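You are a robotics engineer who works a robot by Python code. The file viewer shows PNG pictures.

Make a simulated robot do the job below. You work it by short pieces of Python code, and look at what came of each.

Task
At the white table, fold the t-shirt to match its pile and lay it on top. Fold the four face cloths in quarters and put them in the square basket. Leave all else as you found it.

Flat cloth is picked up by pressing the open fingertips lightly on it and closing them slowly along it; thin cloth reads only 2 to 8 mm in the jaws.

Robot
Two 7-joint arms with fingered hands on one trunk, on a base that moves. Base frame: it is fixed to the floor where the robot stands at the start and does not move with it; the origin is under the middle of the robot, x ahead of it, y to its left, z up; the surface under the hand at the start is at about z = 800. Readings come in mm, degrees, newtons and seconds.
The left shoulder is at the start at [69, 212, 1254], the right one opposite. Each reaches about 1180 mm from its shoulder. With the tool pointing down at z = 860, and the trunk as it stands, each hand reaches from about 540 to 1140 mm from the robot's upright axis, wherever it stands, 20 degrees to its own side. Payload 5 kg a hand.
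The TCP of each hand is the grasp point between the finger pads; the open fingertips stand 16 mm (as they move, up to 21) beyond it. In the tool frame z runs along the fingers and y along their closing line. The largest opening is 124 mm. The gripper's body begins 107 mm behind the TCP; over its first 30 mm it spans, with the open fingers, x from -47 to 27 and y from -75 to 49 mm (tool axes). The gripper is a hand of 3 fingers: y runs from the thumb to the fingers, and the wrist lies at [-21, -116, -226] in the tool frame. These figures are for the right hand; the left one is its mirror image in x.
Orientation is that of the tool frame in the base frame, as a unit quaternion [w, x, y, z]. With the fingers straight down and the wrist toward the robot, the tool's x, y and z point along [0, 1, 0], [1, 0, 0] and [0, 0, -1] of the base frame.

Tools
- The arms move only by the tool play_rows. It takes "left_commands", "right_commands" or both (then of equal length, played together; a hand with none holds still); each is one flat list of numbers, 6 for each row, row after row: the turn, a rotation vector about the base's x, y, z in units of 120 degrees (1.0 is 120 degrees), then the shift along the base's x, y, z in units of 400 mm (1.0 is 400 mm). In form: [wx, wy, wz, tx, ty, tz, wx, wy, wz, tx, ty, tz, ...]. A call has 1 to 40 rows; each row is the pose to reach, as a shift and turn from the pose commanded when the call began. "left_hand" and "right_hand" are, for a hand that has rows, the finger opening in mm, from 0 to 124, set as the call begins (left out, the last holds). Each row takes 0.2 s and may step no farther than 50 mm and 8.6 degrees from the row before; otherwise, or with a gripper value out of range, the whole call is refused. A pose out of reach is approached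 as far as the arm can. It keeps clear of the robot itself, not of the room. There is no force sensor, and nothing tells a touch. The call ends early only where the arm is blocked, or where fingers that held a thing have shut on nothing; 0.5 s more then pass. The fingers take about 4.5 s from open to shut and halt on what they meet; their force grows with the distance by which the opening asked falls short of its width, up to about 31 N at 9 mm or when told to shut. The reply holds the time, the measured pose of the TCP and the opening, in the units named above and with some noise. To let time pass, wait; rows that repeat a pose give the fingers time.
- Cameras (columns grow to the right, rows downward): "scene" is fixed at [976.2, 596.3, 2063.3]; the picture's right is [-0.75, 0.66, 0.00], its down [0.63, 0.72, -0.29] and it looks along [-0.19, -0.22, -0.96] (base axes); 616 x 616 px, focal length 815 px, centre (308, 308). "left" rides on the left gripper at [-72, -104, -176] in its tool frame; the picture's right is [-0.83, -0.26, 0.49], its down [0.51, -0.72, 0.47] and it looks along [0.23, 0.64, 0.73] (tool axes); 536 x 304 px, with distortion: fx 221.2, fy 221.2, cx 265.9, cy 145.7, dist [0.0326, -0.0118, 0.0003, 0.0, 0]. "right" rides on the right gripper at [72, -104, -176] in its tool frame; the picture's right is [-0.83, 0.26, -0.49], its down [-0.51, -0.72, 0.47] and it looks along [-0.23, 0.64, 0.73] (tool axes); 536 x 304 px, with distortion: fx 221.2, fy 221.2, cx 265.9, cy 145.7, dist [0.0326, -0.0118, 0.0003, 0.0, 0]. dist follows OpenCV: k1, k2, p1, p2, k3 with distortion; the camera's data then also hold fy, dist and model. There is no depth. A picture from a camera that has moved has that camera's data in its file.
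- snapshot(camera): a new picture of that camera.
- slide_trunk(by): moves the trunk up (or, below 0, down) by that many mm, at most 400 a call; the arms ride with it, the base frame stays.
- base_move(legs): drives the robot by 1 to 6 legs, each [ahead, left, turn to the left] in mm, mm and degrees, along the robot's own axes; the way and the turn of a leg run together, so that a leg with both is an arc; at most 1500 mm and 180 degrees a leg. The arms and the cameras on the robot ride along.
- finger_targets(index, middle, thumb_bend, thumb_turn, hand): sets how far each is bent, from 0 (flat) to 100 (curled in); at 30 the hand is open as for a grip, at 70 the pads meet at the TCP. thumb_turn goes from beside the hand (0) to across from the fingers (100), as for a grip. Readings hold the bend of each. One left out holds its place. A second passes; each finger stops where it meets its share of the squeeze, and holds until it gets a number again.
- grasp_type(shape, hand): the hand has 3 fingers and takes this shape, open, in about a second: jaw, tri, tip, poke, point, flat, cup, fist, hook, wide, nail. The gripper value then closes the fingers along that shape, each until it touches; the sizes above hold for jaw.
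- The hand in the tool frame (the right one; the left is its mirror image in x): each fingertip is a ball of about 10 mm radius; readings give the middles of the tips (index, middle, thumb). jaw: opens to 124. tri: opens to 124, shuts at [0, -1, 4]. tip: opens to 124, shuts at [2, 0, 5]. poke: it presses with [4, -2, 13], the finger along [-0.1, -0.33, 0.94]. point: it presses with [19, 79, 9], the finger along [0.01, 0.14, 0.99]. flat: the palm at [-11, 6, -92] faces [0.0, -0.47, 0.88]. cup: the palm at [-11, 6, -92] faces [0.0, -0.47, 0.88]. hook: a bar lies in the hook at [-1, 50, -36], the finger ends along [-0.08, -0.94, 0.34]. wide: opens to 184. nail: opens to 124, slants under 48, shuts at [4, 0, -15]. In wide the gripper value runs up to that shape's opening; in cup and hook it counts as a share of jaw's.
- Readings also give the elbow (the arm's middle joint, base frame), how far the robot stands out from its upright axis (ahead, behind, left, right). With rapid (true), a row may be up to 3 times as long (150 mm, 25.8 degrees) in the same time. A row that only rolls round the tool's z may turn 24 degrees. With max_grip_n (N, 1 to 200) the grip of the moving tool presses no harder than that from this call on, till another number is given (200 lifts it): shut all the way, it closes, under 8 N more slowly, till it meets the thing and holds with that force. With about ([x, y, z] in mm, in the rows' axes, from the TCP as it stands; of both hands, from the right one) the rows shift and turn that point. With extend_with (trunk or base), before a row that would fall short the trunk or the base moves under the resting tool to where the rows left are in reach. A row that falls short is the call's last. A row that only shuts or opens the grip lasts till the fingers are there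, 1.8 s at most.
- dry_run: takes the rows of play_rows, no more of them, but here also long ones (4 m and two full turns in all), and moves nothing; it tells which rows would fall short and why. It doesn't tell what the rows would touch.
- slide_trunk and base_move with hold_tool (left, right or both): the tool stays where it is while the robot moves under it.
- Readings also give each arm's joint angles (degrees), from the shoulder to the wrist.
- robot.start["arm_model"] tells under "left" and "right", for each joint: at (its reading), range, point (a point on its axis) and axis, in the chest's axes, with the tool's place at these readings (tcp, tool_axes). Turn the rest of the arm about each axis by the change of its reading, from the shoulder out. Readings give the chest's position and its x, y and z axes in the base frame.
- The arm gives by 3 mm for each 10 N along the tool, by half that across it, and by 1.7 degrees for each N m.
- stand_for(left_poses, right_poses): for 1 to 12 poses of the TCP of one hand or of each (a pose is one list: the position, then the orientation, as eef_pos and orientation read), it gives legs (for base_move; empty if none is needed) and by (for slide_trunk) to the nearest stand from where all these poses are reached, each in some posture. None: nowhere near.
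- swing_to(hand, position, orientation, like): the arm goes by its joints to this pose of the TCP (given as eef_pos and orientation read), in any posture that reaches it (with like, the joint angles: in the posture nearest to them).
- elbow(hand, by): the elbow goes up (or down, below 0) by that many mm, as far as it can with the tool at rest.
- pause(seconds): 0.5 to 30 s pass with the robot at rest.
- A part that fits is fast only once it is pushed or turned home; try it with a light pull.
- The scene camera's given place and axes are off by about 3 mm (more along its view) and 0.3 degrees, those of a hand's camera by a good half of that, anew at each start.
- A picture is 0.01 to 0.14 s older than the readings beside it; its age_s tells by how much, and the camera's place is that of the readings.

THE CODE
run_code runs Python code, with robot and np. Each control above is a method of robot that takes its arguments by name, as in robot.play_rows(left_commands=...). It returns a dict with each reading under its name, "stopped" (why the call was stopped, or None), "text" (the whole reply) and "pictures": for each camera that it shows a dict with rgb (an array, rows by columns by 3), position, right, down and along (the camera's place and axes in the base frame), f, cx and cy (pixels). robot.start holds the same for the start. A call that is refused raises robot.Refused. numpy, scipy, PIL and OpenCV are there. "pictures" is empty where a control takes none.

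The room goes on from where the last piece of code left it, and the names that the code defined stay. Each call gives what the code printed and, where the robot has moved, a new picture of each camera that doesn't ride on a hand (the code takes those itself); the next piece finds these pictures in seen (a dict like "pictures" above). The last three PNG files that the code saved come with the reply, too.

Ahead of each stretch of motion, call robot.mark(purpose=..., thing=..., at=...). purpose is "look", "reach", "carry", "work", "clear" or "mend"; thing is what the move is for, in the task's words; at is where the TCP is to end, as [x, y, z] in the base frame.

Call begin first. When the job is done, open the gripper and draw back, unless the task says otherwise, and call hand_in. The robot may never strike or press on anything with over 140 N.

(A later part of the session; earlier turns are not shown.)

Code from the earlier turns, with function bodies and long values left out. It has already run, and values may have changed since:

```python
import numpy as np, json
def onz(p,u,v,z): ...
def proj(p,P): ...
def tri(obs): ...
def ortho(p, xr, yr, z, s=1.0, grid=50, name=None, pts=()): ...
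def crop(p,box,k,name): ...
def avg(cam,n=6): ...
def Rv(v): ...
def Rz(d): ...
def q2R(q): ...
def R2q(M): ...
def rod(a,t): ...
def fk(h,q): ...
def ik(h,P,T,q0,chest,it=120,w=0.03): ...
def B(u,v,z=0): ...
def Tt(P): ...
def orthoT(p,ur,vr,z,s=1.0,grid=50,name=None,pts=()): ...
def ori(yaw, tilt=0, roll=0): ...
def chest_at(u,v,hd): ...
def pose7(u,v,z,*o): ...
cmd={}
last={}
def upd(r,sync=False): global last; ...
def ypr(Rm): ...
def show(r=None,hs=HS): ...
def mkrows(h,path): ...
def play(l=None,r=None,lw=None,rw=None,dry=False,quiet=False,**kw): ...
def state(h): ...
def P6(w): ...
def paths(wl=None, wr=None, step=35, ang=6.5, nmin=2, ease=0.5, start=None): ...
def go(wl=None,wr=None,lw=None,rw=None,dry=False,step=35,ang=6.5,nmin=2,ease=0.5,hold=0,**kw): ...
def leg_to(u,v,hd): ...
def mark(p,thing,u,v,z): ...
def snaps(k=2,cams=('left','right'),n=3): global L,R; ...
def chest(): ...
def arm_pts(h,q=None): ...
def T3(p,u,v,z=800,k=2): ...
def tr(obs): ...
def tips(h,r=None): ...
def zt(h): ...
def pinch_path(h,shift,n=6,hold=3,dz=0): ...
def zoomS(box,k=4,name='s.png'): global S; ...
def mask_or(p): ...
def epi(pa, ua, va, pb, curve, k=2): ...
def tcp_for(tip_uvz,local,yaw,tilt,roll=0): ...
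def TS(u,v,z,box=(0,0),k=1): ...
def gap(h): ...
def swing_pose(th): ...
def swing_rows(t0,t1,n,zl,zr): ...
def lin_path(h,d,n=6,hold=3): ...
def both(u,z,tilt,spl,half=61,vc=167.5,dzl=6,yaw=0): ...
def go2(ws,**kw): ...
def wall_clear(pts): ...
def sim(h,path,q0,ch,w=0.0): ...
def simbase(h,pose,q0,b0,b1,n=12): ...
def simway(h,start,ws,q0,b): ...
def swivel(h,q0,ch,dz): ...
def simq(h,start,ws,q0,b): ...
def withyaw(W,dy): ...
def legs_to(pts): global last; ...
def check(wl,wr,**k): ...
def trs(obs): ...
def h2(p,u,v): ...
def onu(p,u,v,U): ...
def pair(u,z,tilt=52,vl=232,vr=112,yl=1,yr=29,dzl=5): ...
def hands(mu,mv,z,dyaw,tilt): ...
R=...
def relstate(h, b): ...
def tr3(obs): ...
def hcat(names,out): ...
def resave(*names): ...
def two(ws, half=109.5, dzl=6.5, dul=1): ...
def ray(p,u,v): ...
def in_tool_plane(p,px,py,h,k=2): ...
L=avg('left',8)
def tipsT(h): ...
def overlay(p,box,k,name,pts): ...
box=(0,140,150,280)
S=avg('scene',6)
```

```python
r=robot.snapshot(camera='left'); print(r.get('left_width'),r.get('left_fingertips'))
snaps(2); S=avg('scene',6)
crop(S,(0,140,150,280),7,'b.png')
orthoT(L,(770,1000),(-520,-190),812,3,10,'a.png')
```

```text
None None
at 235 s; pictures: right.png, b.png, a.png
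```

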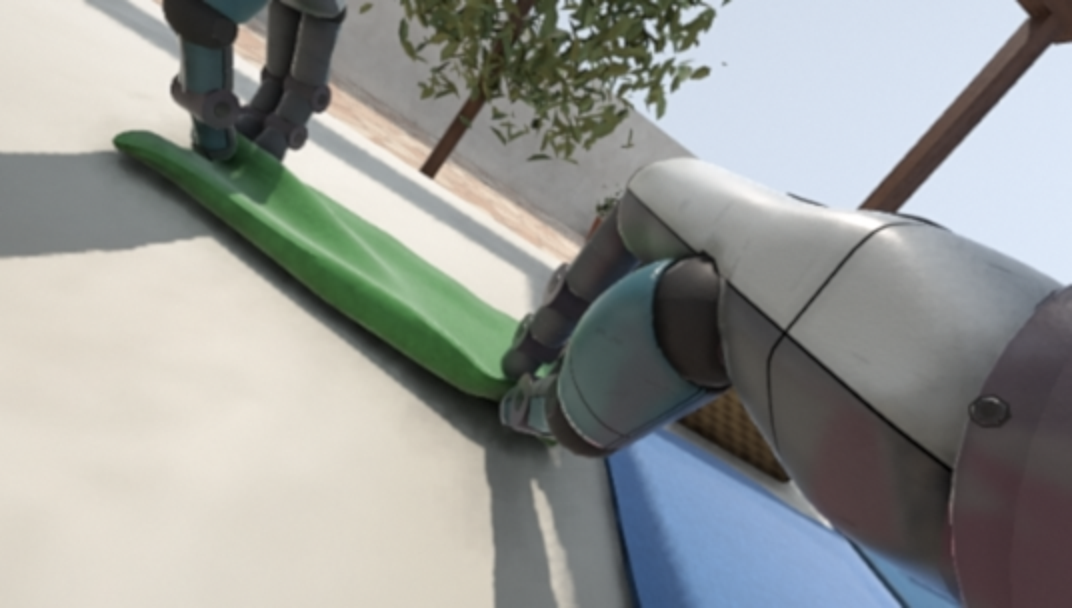

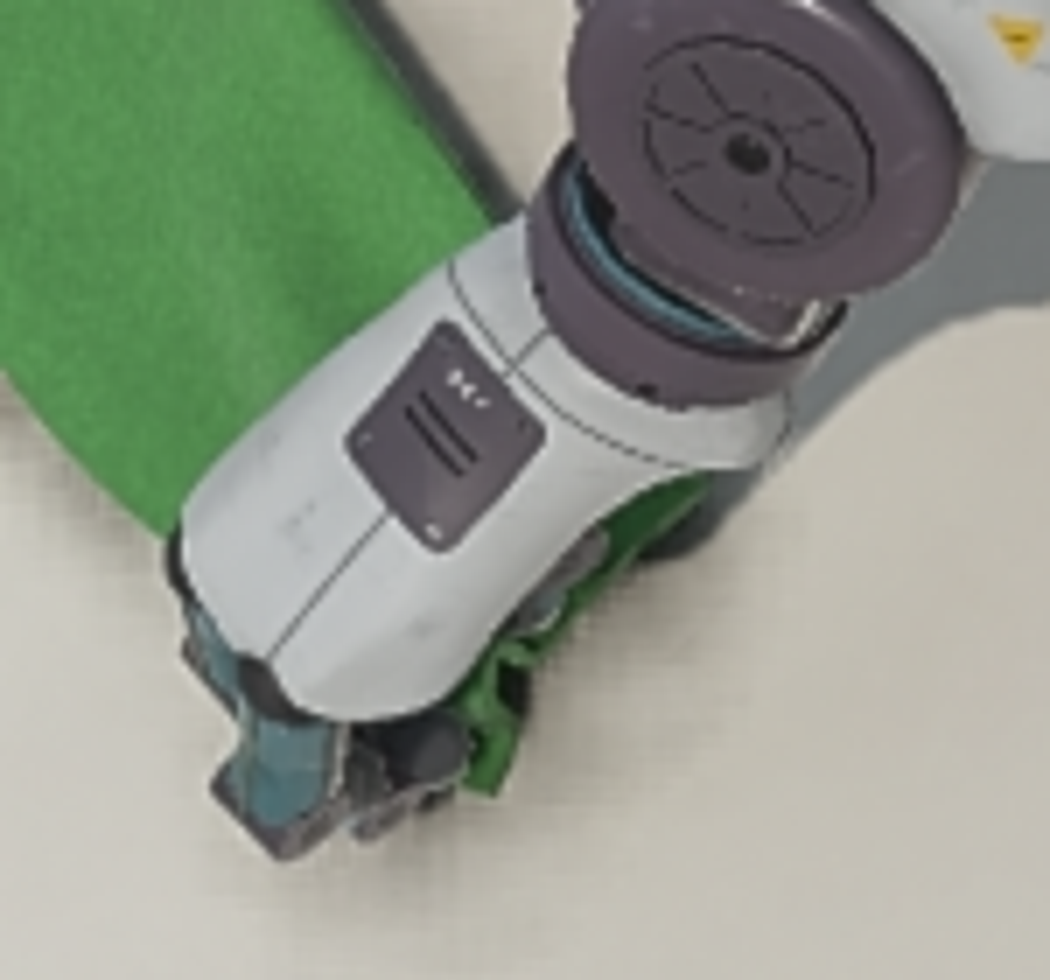

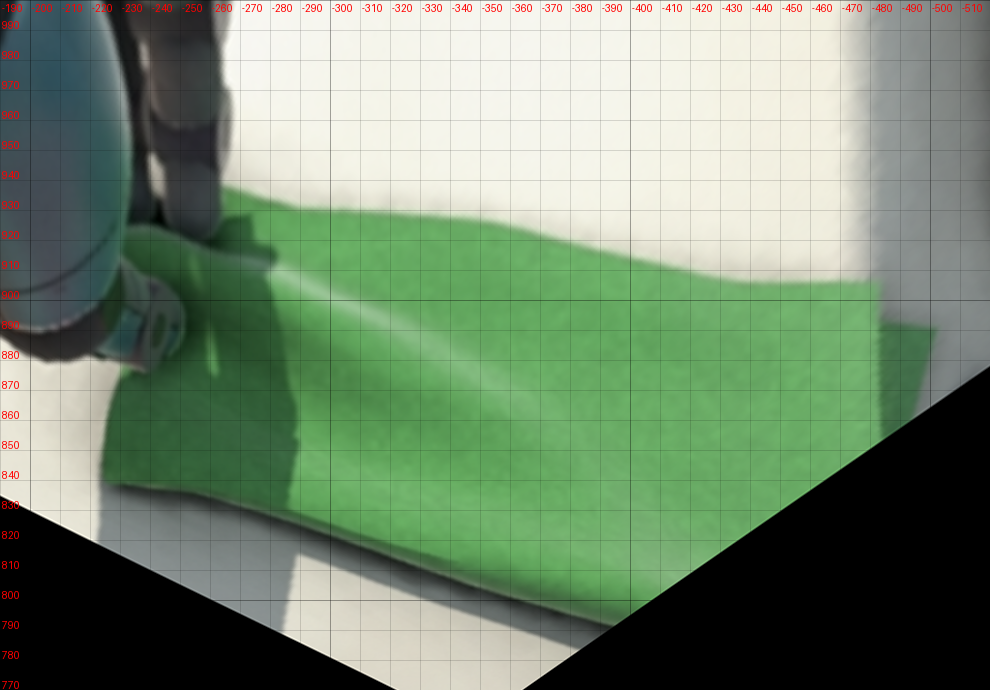

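```python
l0=lin_path('left',[0,0,4.5,0,0,3],3,2)
st=state('left'); st[2]+=4.5; st[5]+=3
l1,_=paths([(903,-240,850,-10,1,-4),(860,-175,885,-8,8,0)],None,start={'left':st},step=25)
mark('clear','green face cloth',860,-175,885)
play(l0+l1,None)
snaps(2); S=avg('scene',6)
orthoT(S,(760,1020),(-420,-160),804,4,50,'b.png')
orthoT(L,(770,1000),(-520,-190),812,3,10,'a.png')
resave('left.png','a.png','b.png')
```

```text
t 237.5 stopped None robot [  36. -359.] 0.6 chest z 1263.4
  left [ 858.  -173.1  886.4] [-8.1  8.5 -0.1] err [-2.   1.9  1.4] w 44.3 bend [56.0, 56.0, 55.0, 100.0] 
     tips [[-7.9, 32.0, 4.9], [14.8, 32.7, 4.6], [-0.3, -33.3, 2.6]] q [ 122.   46. -118.  103.   39.  -43.   78.]
at 238 s; pictures: scene, left.png, a.png, b.png
```

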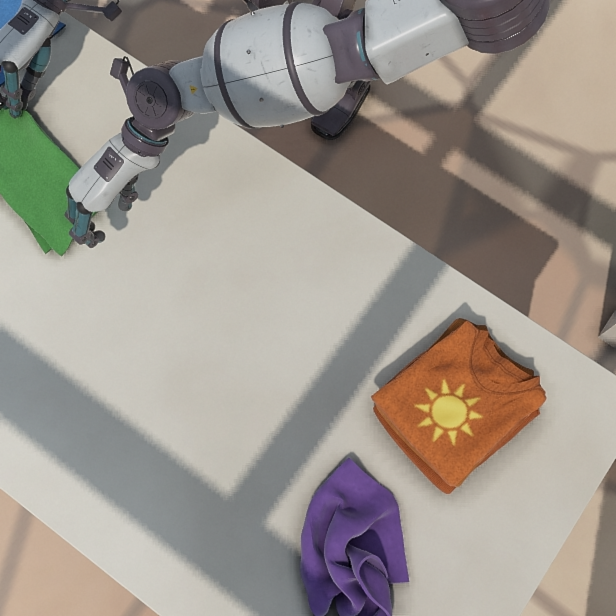

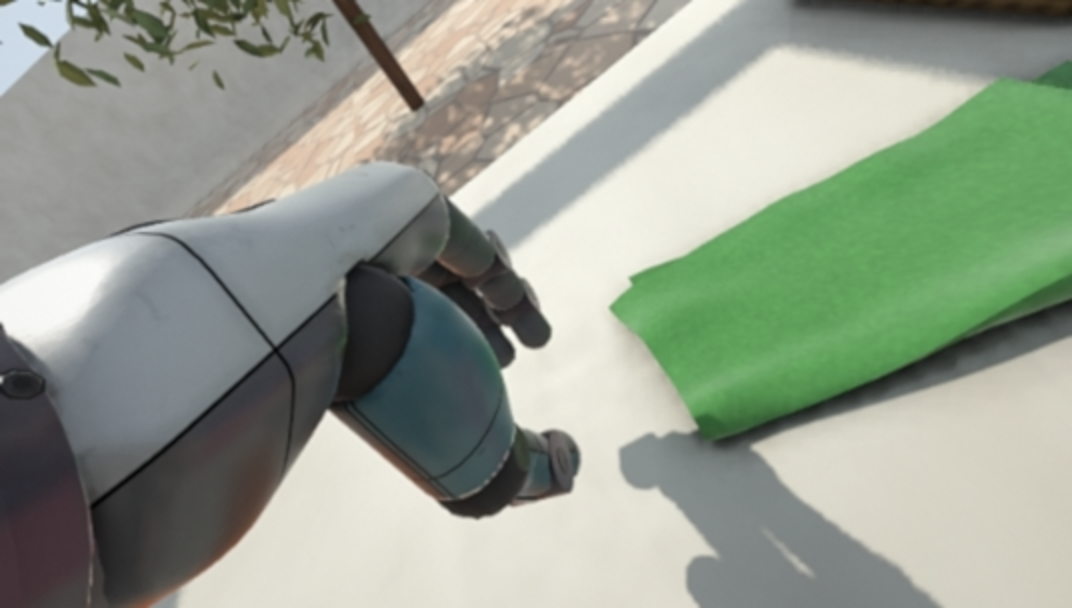

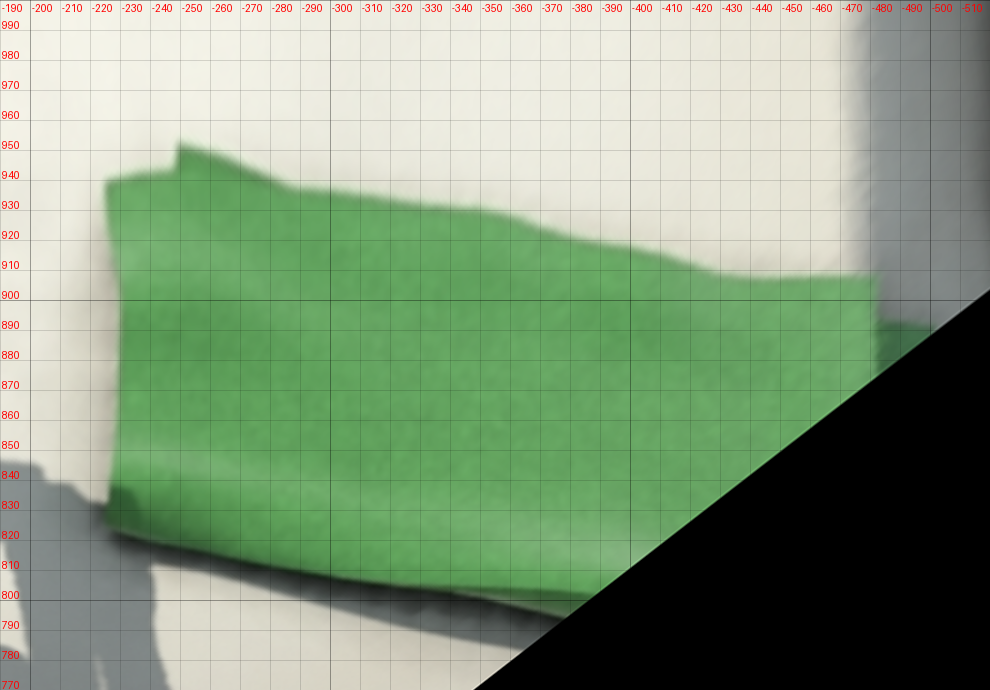

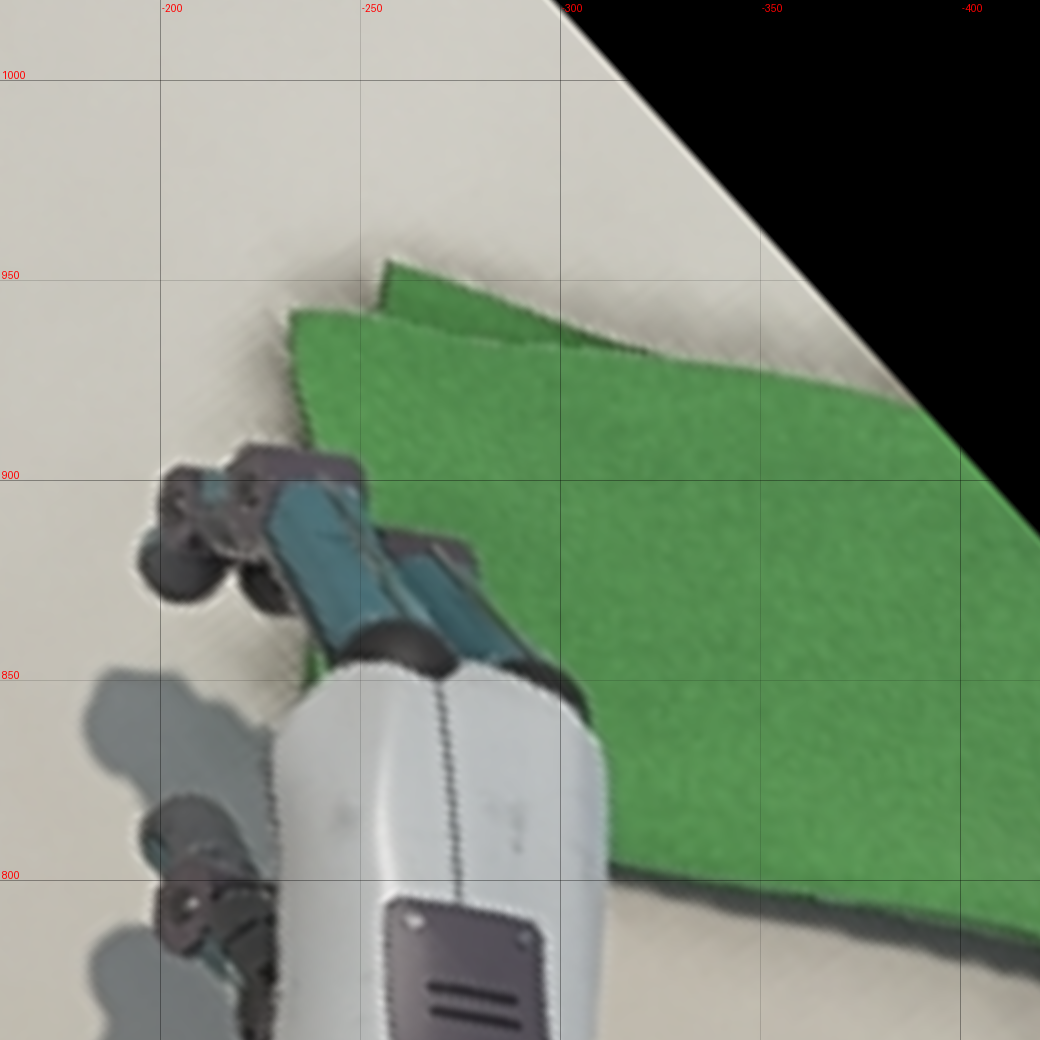

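```python
b0=(36,-359,0.6)
def runseq(h,s,q,b,seq,pr=True):
    for ws in seq:
        q,info=simq(h,s,ws,q,b); s=np.r_[ws[-1],0][:6]
        if pr: print('  ',h,np.round(ws[-1]).tolist(),q.round().tolist(),{k:info[k] for k in ('err','j4','j6','j2')},info['elb'])
    return s,q
def ridestate(s,b0,b):
    s=np.array(s,float).copy(); dh=b[2]-b0[2]; s[:3]=np.array([b[0],b[1],0])+Rz(dh)@(s[:3]-np.array([b0[0],b0[1],0])); s[3]+=dh; return s
sR,qR=runseq('right',state('right'),last['right_joint angles'],b0,[[(775,-459,842,0,32),(790,-445,885,15,22),(850,-365,870,78,3),(852,-362,816,80,1)],[(865,-365,1000,88,1)]])
sL,qL=runseq('left',state('left'),last['left_joint angles'],b0,[[(760,-110,960,-15,10)]])
for b in [(130,-470,0),(110,-500,0),(140,-560,0)]:
    print(b)
    s=ridestate(sR,b0,b); print(s.round())
    runseq('right',s,qR,b,[[(995,-490,985,90,15),(995,-560,940,90,20),(995,-705,850,90,10)],[(995,-700,960,90,0)],[(738,-765,900,0,1),(738,-765,812,0,1)],[(730,-765,955,0,0)],[(860,-765,828,0,-20)],[(860,-740,900,10,-10),(810,-657,880,90,0),(810,-657,815,90,0)],[(830,-690,1000,0,0)],[(1063,-700,860,0,-8)]])
    s=ridestate(sL,b0,b); print(s.round())
    runseq('left',s,qL,b,[[(738,-549,900,0,1),(738,-549,818,0,1)],[(730,-549,960,0,0)],[(860,-549,834,0,-20)]])
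```

```text
right [852, -362, 816, 80, 1] [109.0, 29.0, -106.0, 74.0, 120.0, -41.0, -51.0] {'err': 0.0, 'j4': 119, 'j6': (-72, -9), 'j2': 28} [543.0, -763.0, 1191.0]
   right [865, -365, 1000, 88, 1] [120.0, 29.0, -100.0, 74.0, 126.0, -57.0, -54.0] {'err': 0.0, 'j4': 75, 'j6': (-57, -43), 'j2': 29} [545.0, -768.0, 1276.0]
   left [760, -110, 960, -15, 10] [132.0, 62.0, -122.0, 119.0, 43.0, -41.0, 66.0] {'err': 0.0, 'j4': 119, 'j6': (-43, -40), 'j2': 48} [345.0, 268.0, 1306.0]
(130, -470, 0)
[ 959. -485. 1000.   87.    1.    0.]
   right [995, -705, 850, 90, 10] [102.0, 37.0, -91.0, 52.0, 136.0, -69.0, -90.0] {'err': 0.0, 'j4': 71, 'j6': (-69, -57), 'j2': 29} [594.0, -938.0, 1158.0]
   right [995, -700, 960, 90, 0] [114.0, 39.0, -96.0, 61.0, 128.0, -71.0, -76.0] {'err': 0.0, 'j4': 61, 'j6': (-71, -69), 'j2': 37} [597.0, -950.0, 1237.0]
   right [738, -765, 812, 0, 1] [115.0, 69.0, -121.0, 126.0, 27.0, -53.0, 84.0] {'err': 0.0, 'j4': 130, 'j6': (-66, -37), 'j2': 42} [398.0, -1116.0, 1232.0]
   right [730, -765, 955, 0, 0] [129.0, 75.0, -116.0, 133.0, 48.0, -62.0, 71.0] {'err': 0.0, 'j4': 133, 'j6': (-61, -54), 'j2': 70} [355.0, -1133.0, 1275.0]
   right [860, -765, 828, 0, -20] [121.0, 53.0, -119.0, 98.0, 75.0, -54.0, 52.0] {'err': 0.0, 'j4': 128, 'j6': (-60, -53), 'j2': 52} [516.0, -1041.0, 1264.0]
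   right [810, -657, 815, 90, 0] [110.0, 52.0, -107.0, 96.0, 120.0, -46.0, -65.0] {'err': 0.0, 'j4': 107, 'j6': (-53, -36), 'j2': 52} [517.0, -1037.0, 1207.0]
   right [830, -690, 1000, 0, 0] [134.0, 58.0, -116.0, 121.0, 57.0, -62.0, 74.0] {'err': 0.0, 'j4': 121, 'j6': (-61, -30), 'j2': 53} [472.0, -1068.0, 1327.0]
   right [1063, -700, 860, 0, -8] [118.0, 34.0, -115.0, 70.0, 79.0, -46.0, 46.0] {'err': 0.0, 'j4': 117, 'j6': (-60, -45), 'j2': 34} [616.0, -920.0, 1256.0]
[ 857. -229.  960.  -16.   10.    0.]
   left [738, -549, 818, 0, 1] [114.0, 20.0, -116.0, 117.0, 37.0, -79.0, 113.0] {'err': 0.0, 'j4': 126, 'j6': (-81, -45), 'j2': 19} [662.0, -126.0, 1222.0]
   left [730, -549, 960, 0, 0] [125.0, 22.0, -108.0, 124.0, 52.0, -83.0, 108.0] {'err': 0.0, 'j4': 123, 'j6': (-82, -79), 'j2': 20} [653.0, -105.0, 1313.0]
   left [860, -549, 834, 0, -20] [115.0, 18.0, -109.0, 90.0, 71.0, -67.0, 79.0] {'err': 0.0, 'j4': 119, 'j6': (-79, -66), 'j2': 17} [667.0, -142.0, 1231.0]
(110, -500, 0)
[ 939. -515. 1000.   87.    1.    0.]
   right [995, -705, 850, 90, 10] [102.0, 32.0, -90.0, 47.0, 135.0, -70.0, -90.0] {'err': 0.0, 'j4': 69, 'j6': (-70, -57), 'j2': 24} [593.0, -936.0, 1155.0]
   right [995, -700, 960, 90, 0] [114.0, 34.0, -96.0, 56.0, 128.0, -71.0, -76.0] {'err': 0.0, 'j4': 56, 'j6': (-71, -69), 'j2': 33} [597.0, -949.0, 1235.0]
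   right [738, -765, 812, 0, 1] [117.0, 64.0, -122.0, 124.0, 28.0, -54.0, 87.0] {'err': 0.0, 'j4': 129, 'j6': (-66, -35), 'j2': 38} [418.0, -1126.0, 1238.0]
   right [730, -765, 955, 0, 0] [132.0, 69.0, -119.0, 131.0, 48.0, -62.0, 75.0] {'err': 0.0, 'j4': 131, 'j6': (-61, -55), 'j2': 65} [379.0, -1145.0, 1291.0]
   right [860, -765, 828, 0, -20] [122.0, 48.0, -121.0, 95.0, 77.0, -53.0, 54.0] {'err': 0.0, 'j4': 126, 'j6': (-59, -52), 'j2': 48} [524.0, -1044.0, 1273.0]
   right [810, -657, 815, 90, 0] [109.0, 48.0, -107.0, 93.0, 120.0, -46.0, -64.0] {'err': 0.0, 'j4': 105, 'j6': (-52, -35), 'j2': 48} [522.0, -1044.0, 1205.0]
   right [830, -690, 1000, 0, 0] [136.0, 53.0, -118.0, 118.0, 57.0, -60.0, 77.0] {'err': 0.0, 'j4': 118, 'j6': (-60, -29), 'j2': 49} [484.0, -1070.0, 1346.0]
   right [1063, -700, 860, 0, -8] [118.0, 29.0, -116.0, 65.0, 81.0, -45.0, 45.0] {'err': 0.0, 'j4': 114, 'j6': (-58, -45), 'j2': 29} [614.0, -917.0, 1256.0]
[ 837. -259.  960.  -16.   10.    0.]
   left [738, -549, 818, 0, 1] [115.0, 23.0, -117.0, 117.0, 36.0, -76.0, 110.0] {'err': 0.0, 'j4': 125, 'j6': (-78, -45), 'j2': 23} [633.0, -126.0, 1227.0]
   left [730, -549, 960, 0, 0] [126.0, 26.0, -109.0, 123.0, 52.0, -80.0, 105.0] {'err': 0.0, 'j4': 123, 'j6': (-79, -76), 'j2': 24} [621.0, -105.0, 1317.0]
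   left [860, -549, 834, 0, -20] [115.0, 20.0, -110.0, 88.0, 73.0, -65.0, 75.0] {'err': 0.0, 'j4': 118, 'j6': (-76, -64), 'j2': 19} [643.0, -155.0, 1237.0]
(140, -560, 0)
[ 969. -575. 1000.   87.    1.    0.]
   right [995, -705, 850, 90, 10] [103.0, 35.0, -91.0, 59.0, 133.0, -62.0, -82.0] {'err': 0.0, 'j4': 71, 'j6': (-62, -54), 'j2': 23} [614.0, -1011.0, 1157.0]
   right [995, -700, 960, 90, 0] [115.0, 35.0, -97.0, 66.0, 126.0, -66.0, -68.0] {'err': 0.0, 'j4': 66, 'j6': (-65, -62), 'j2': 34} [624.0, -1014.0, 1240.0]
   right [738, -765, 812, 0, 1] [116.0, 58.0, -122.0, 129.0, 25.0, -62.0, 95.0] {'err': 0.0, 'j4': 134, 'j6': (-65, -34), 'j2': 38} [487.0, -1161.0, 1232.0]
   right [730, -765, 955, 0, 0] [130.0, 63.0, -118.0, 136.0, 45.0, -68.0, 85.0] {'err': 0.0, 'j4': 136, 'j6': (-67, -63), 'j2': 59} [452.0, -1182.0, 1299.0]
   right [860, -765, 828, 0, -20] [122.0, 46.0, -120.0, 101.0, 72.0, -55.0, 63.0] {'err': 0.0, 'j4': 131, 'j6': (-65, -55), 'j2': 45} [569.0, -1089.0, 1273.0]
   right [810, -657, 815, 90, 0] [112.0, 45.0, -110.0, 98.0, 115.0, -40.0, -55.0] {'err': 0.0, 'j4': 110, 'j6': (-55, -32), 'j2': 45} [570.0, -1085.0, 1214.0]
   right [830, -690, 1000, 0, 0] [134.0, 48.0, -116.0, 122.0, 56.0, -66.0, 85.0] {'err': 0.0, 'j4': 122, 'j6': (-65, -26), 'j2': 45} [544.0, -1102.0, 1348.0]
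   right [1063, -700, 860, 0, -8] [119.0, 28.0, -115.0, 72.0, 75.0, -48.0, 55.0] {'err': 0.0, 'j4': 119, 'j6': (-63, -48), 'j2': 28} [648.0, -968.0, 1260.0]
[ 867. -319.  960.  -16.   10.    0.]
   left [738, -549, 818, 0, 1] [115.0, 31.0, -119.0, 124.0, 32.0, -76.0, 110.0] {'err': 0.0, 'j4': 129, 'j6': (-78, -46), 'j2': 31} [637.0, -126.0, 1227.0]
   left [730, -549, 960, 0, 0] [127.0, 34.0, -111.0, 131.0, 49.0, -80.0, 105.0] {'err': 0.0, 'j4': 131, 'j6': (-79, -77), 'j2': 31} [621.0, -105.0, 1318.0]
   left [860, -549, 834, 0, -20] [117.0, 27.0, -113.0, 97.0, 71.0, -63.0, 77.0] {'err': 0.0, 'j4': 126, 'j6': (-76, -63), 'j2': 27} [652.0, -156.0, 1251.0]
at 238 s; pictures: none, as the robot has not moved
```

```python
wr=[(775,-459,842,0,32),(790,-445,880,15,22),(848,-368,868,76,3),(852,-362,838,80,0.8)]
wl=[(845,-165,895,-9,8),(820,-150,915,-11,9),(765,-112,958,-15,10),(760,-110,960,-15,10)]
check(wl,wr)
l,r=paths(wl,wr,step=35,ang=7)
l=[cmd['left']]*3+l; r=[cmd['right']]*3+r
d=play(l,r,dry=True); assert 'every row is in reach' in d['text']
mark('reach','green face cloth',*wr[-1][:3])
play(l[:4],r[:4],rw=26,quiet=True)
play(l[4:],r[4:],rw=62)
snaps(2); S=avg('scene',4)
orthoT(L,(720,1000),(-540,-190),812,2,50,'a1.png'); orthoT(R,(720,1000),(-540,-190),805,2,50,'b1.png'); hcat(['a1.png','b1.png'],'a.png')
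resave('left.png','right.png','a.png')
```

```text
left 15 err 0.0 wall 342 j4 119.0 q [ 132.   62. -122.  119.   43.  -41.   66.] elb [ 343.  267. 1306.]
right 15 err 0.0 wall 1148 j4 119.0 q [ 110.   29. -106.   75.  120.  -42.  -50.] elb [ 543. -766. 1204.]
cams 233
every row is in reach
left fingertips at the last pose, as now bent (base frame): [[796.0, 49.0, 961.0], [797.0, 72.0, 961.0], [732.0, 60.0, 952.0]]
right fingertips at the last pose, as now bent (base frame): [[899.0, -162.0, 833.0], [923.0, -163.0, 835.0], [909.0, -182.0, 835.0]]
t 244.2 stopped None robot [  36. -359.] 0.6 chest z 1262.3
  left [ 759.1 -106.9  960.2] [-14.8  10.4   0. ] err [-0.9  3.1  0.2] w 44.3 bend [56.0, 56.0, 54.0, 100.0] 
     tips [[-7.9, 32.0, 4.9], [14.8, 32.7, 4.6], [-0.3, -33.3, 2.6]] q [ 132.   63. -122.  119.   43.  -41.   66.]
  right [ 849.9 -359.8  839.3] [80.3  0.6 -0.1] err [-2.1  2.2  1.3] w 59.5 bend [50.0, 50.0, 51.0, 100.0] 
     tips [[7.6, 40.8, 5.0], [-15.9, 40.6, 4.4], [-0.4, -42.8, 4.4]] q [ 112.   29. -108.   76.  121.  -41.  -50.]
at 244 s; pictures: scene, left.png, right.png, a.png
```

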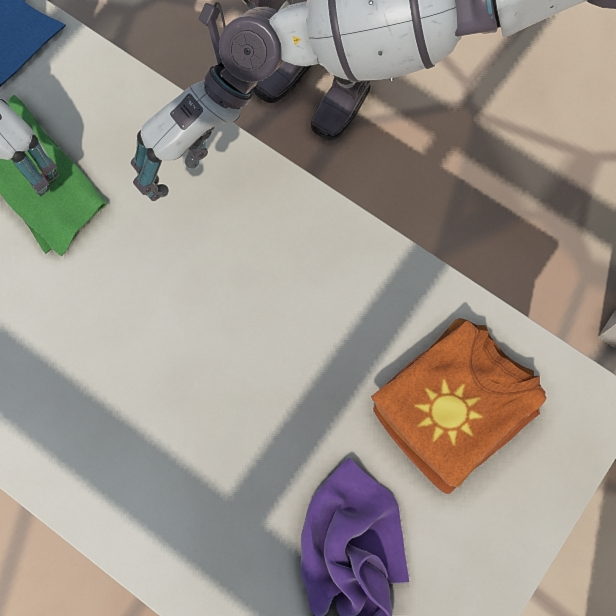

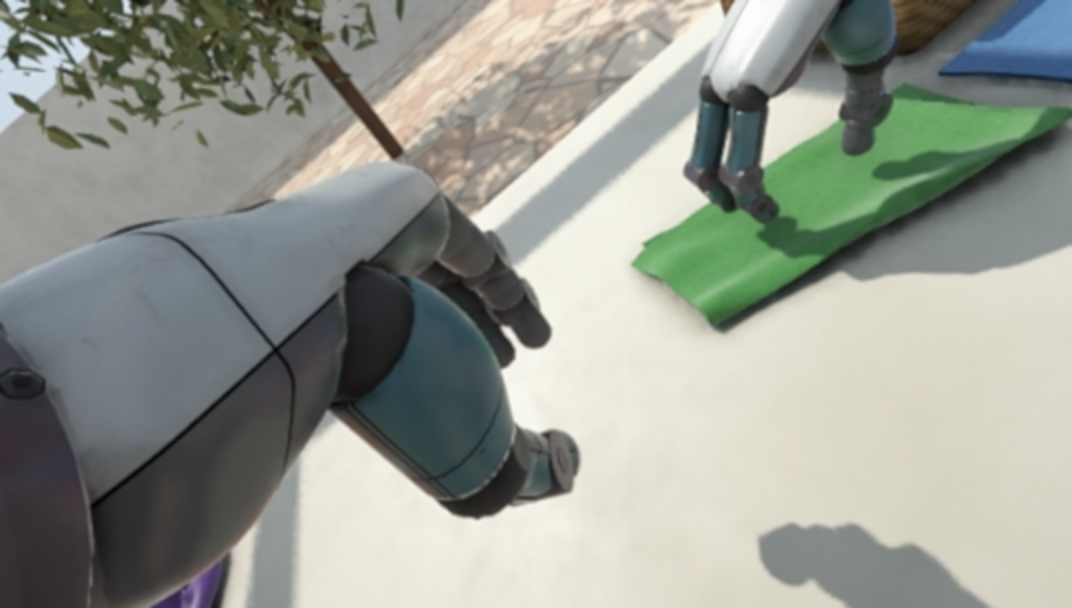

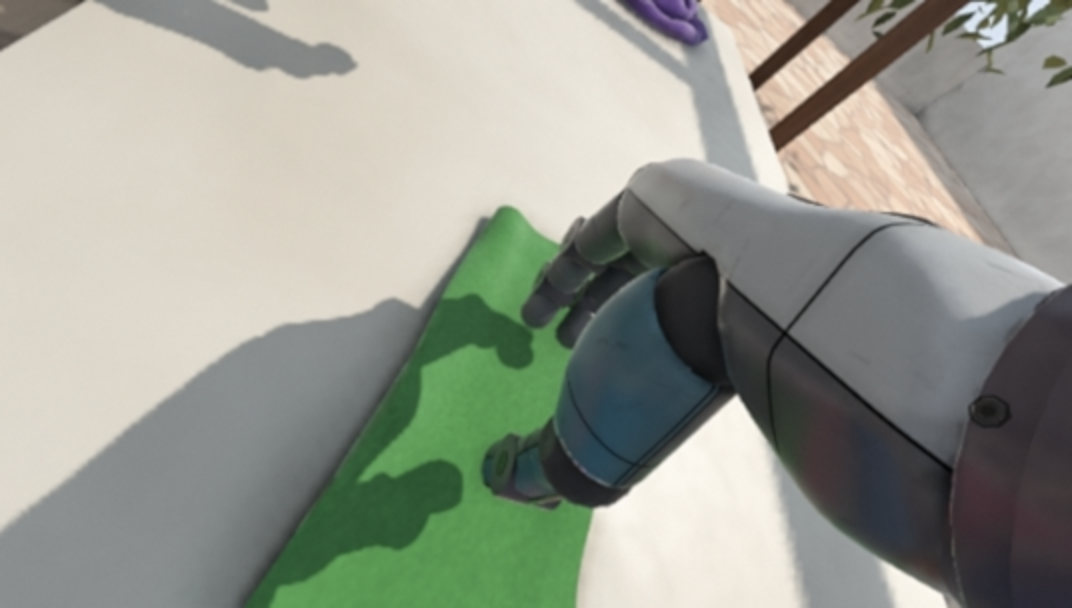

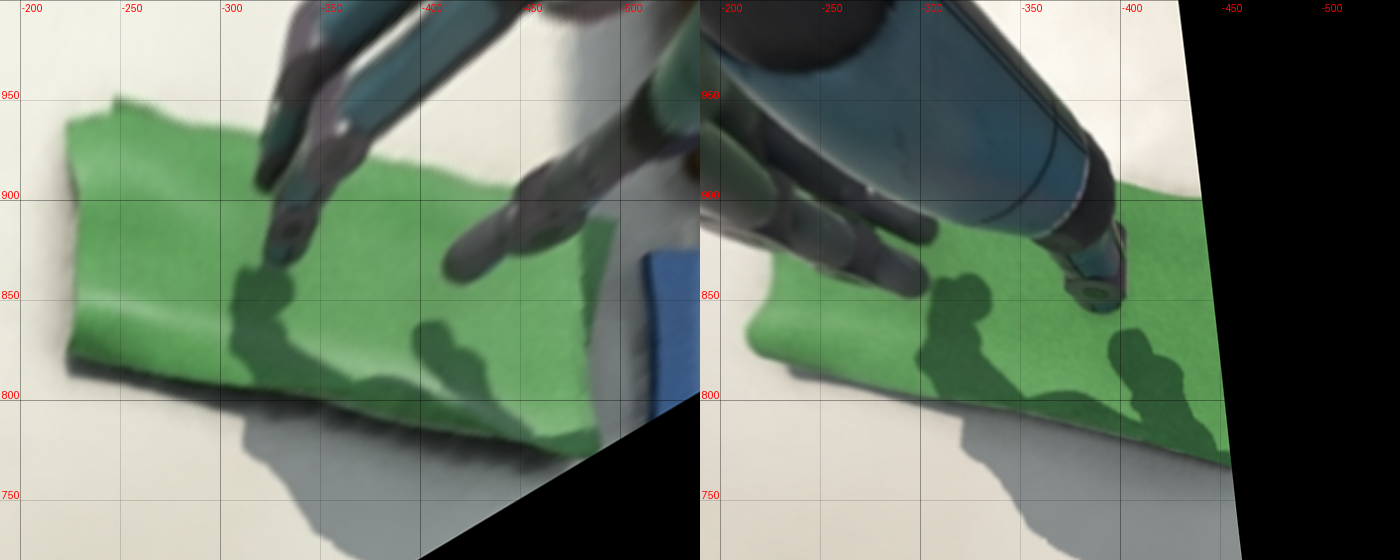

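```python
mark('reach','green face cloth',854,-360,815)
go(None,[(854,-360,814.5,83,0.5)],step=9,hold=1)
er=last['right_eef_pos'][2]-814.5; print(er)
mark('work','green face cloth',854,-360,815)
play(None,pinch_path('right',0,2,7,dz=float(np.clip(er-3.8,-2.5,1))),rw=0)
print(gap('right'))
snaps(2)
crop(L,(300,10,536,190),4,'a.png')
```

```text
t 245.2 stopped None robot [  36. -359.] 0.6 chest z 1262.3
  right [ 851.8 -357.3  817.7] [82.9  0.7 -0.1] err [-2.2  2.7  3.2] w 60.0 bend [50.0, 50.0, 51.0, 100.0] 
     tips [[7.6, 40.8, 5.0], [-15.9, 40.6, 4.4], [-0.4, -42.8, 4.4]] q [ 109.   28. -106.   73.  122.  -43.  -55.]
3.2000000000000455
t 249.8 stopped None robot [  36. -359.] 0.6 chest z 1262.3
  right [ 852.4 -357.2  818.2] [82.9  0.6 -0.1] err [-1.6  2.8  4.3] w 0.0 bend [70.0, 71.0, 67.0, 100.0] 
     tips [[8.9, 4.8, 6.4], [-15.1, 6.9, 4.8], [0.0, -16.6, 4.2]] q [ 109.   27. -106.   73.  122.  -43.  -55.]
[23.3 27.9]
at 250 s; pictures: scene, left.png, right.png, a.png
```

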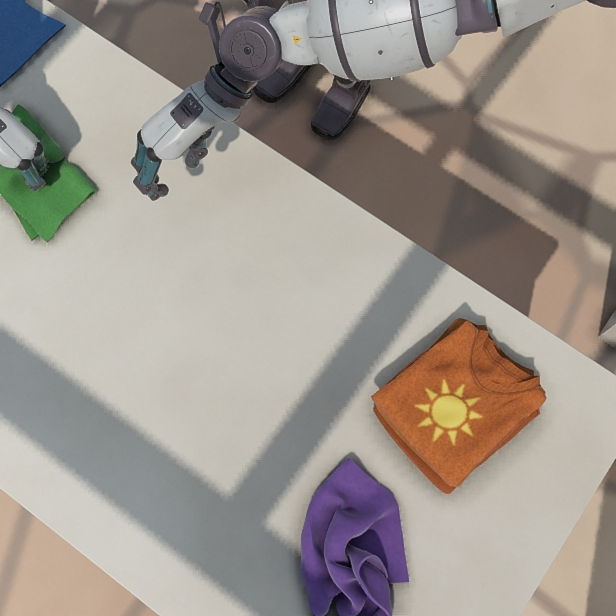

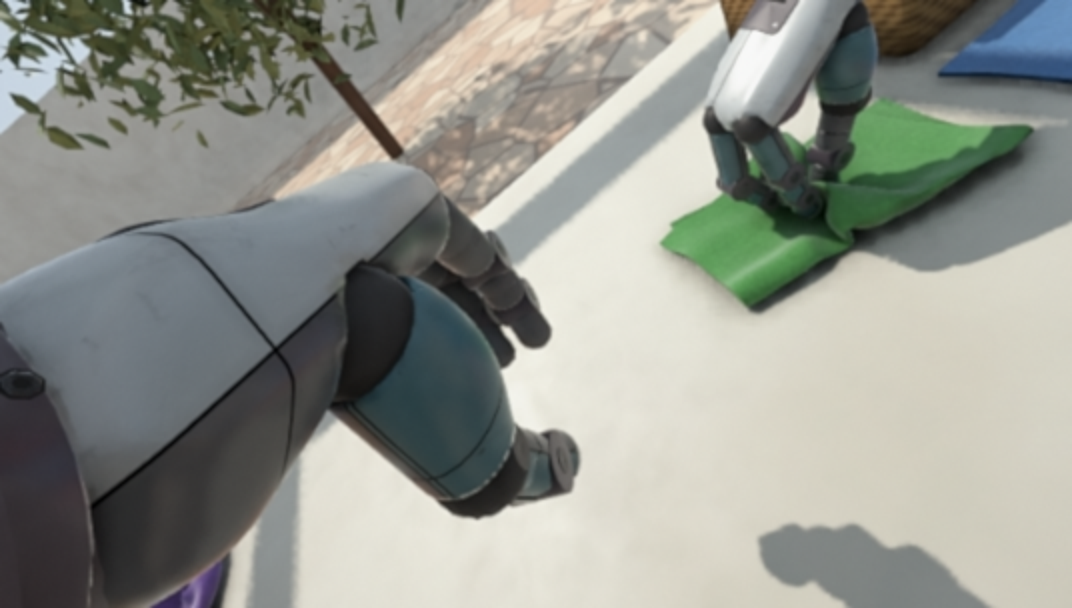

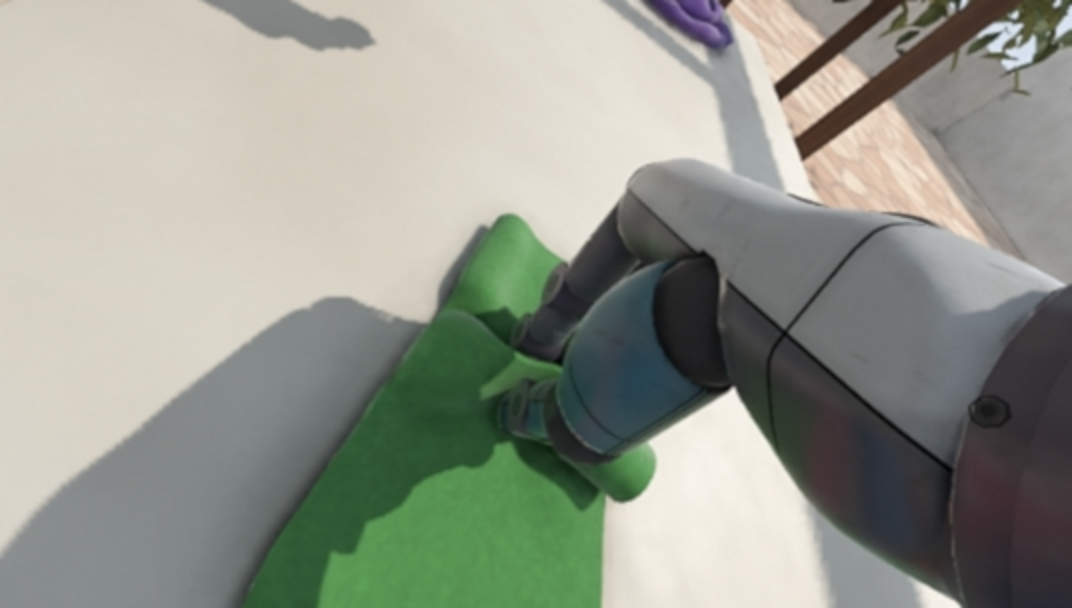

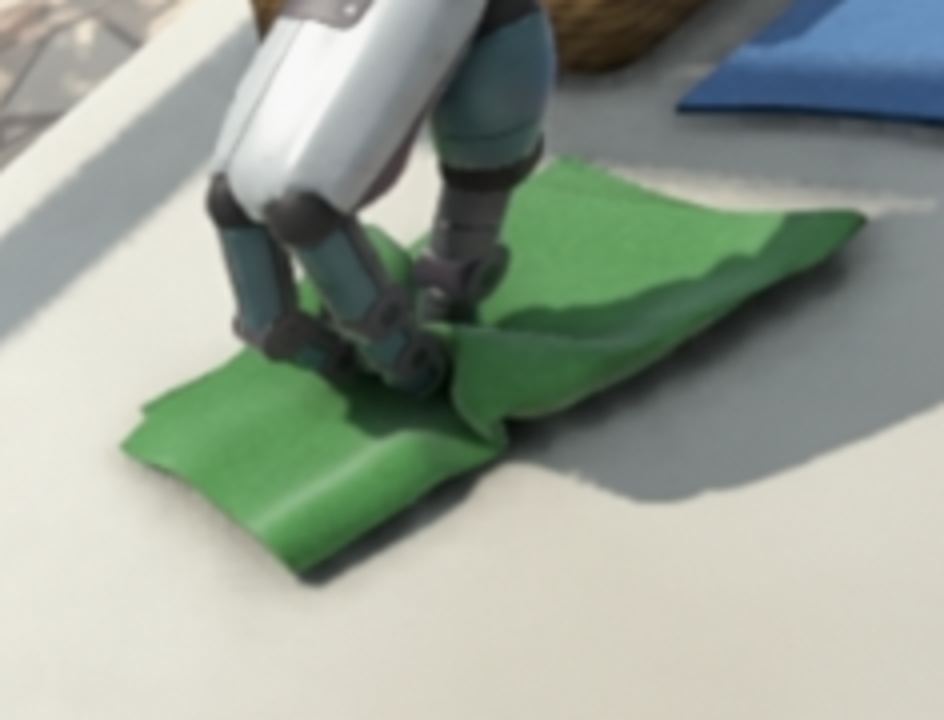

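```python
mark('work','green face cloth',858,-360,885)
go(None,[(858,-360,885,84,0.5)],step=20)
print(gap('right'))
snaps(2)
crop(L,(300,0,536,190),4,'a.png')
```

```text
t 251.2 stopped None robot [  36. -359.] 0.6 chest z 1261.5
  right [ 856.4 -357.7  886.1] [83.9  0.4 -0.3] err [-1.6  2.3  1.1] w 0.0 bend [70.0, 71.0, 67.0, 100.0] 
     tips [[10.3, 4.4, 6.0], [-15.1, 6.9, 4.8], [0.0, -16.0, 4.2]] q [ 114.   29. -106.   75.  123.  -46.  -53.]
[22.9 27.4]
at 251 s; pictures: scene, left.png, right.png, a.png
```

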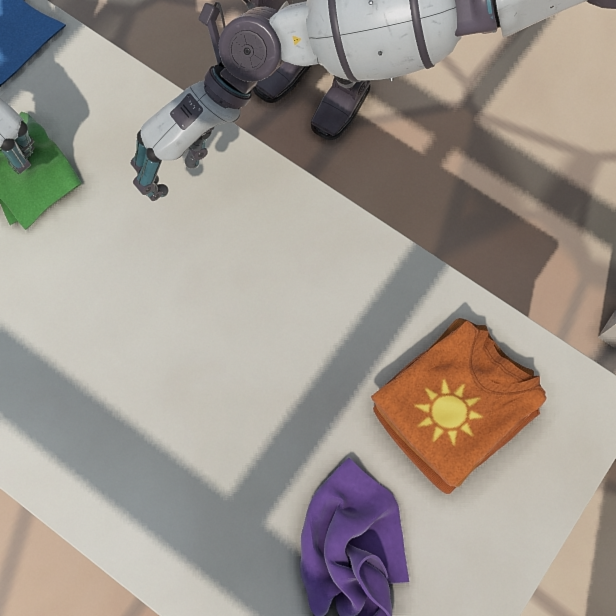

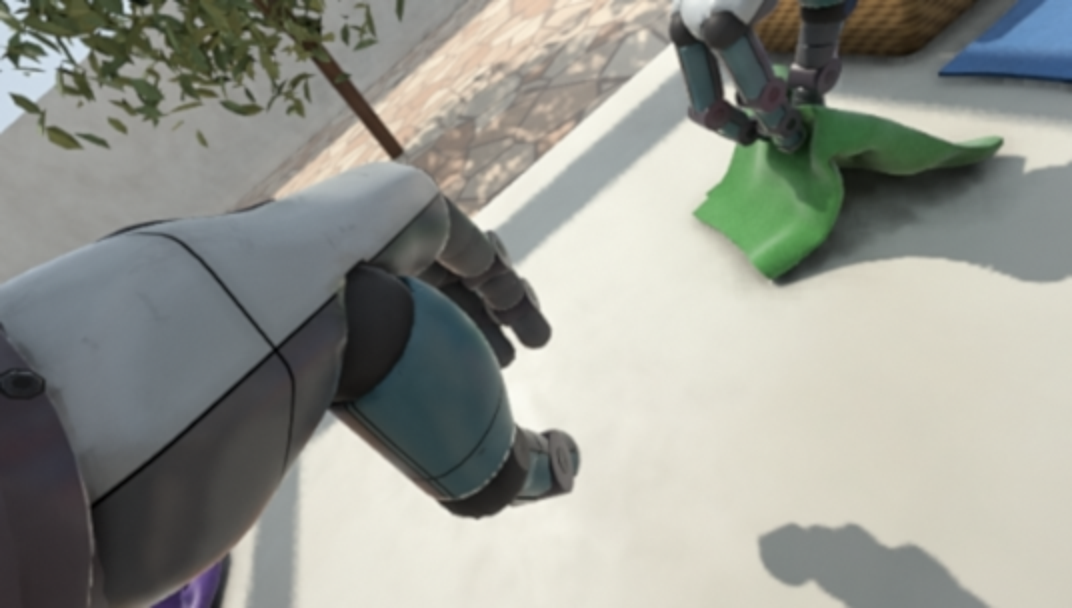

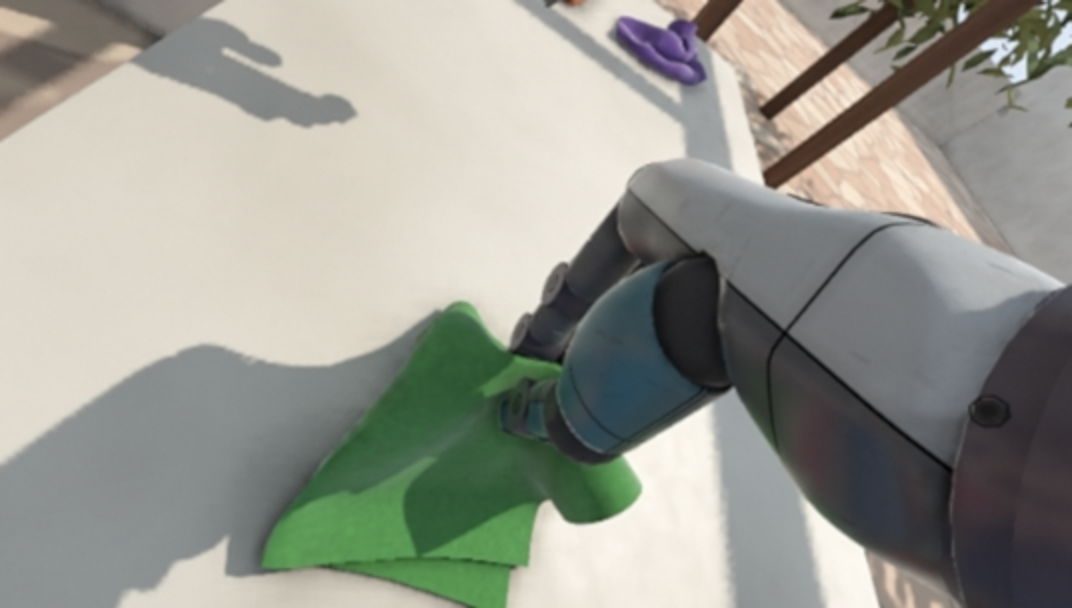

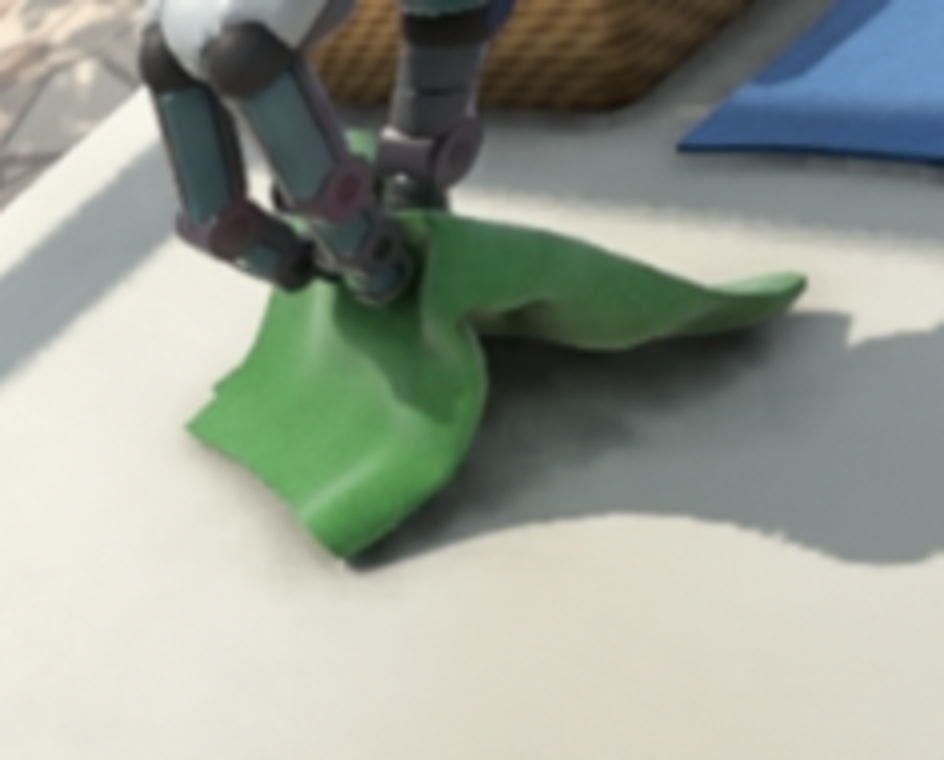

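```python
wr=[(868,-350,985,90,4)]; wl=[(770,-120,1010,-24,20)]
check(wl,wr)
mark('carry','green face cloth',*wr[-1][:3])
go(wl,wr,step=22,hold=1)
print(gap('right'))
snaps(2)
crop(L,(300,0,536,190),4,'a.png')
```

```text
left 3 err 0.0 wall 317 j4 120.0 q [ 134.   67. -120.  120.   39.  -30.   61.] elb [ 314.  283. 1301.]
right 3 err 0.0 wall 1187 j4 74.0 q [ 118.   28. -100.   72.  129.  -56.  -59.] elb [ 550. -760. 1261.]
cams 367
t 253.0 stopped None robot [  36. -359.] 0.6 chest z 1263.0
  left [ 769.3 -117.4 1010.5] [-23.7  20.2  -0.1] err [-0.7  2.6  0.5] w 44.3 bend [56.0, 56.0, 54.0, 100.0] 
     tips [[-7.9, 32.0, 4.9], [14.8, 32.7, 4.6], [-0.3, -33.3, 2.6]] q [ 134.   67. -121.  120.   39.  -30.   62.]
  right [ 866.4 -347.2  986.3] [90.1  4.2  0. ] err [-1.6  2.8  1.3] w 0.0 bend [69.0, 71.0, 68.0, 100.0] 
     tips [[9.6, 5.6, 5.9], [-15.1, 6.9, 4.8], [1.4, -16.0, 3.8]] q [ 118.   28. -100.   72.  129.  -56.  -59.]
[23.2 28.2]
at 254 s; pictures: scene, left.png, right.png, a.png
```

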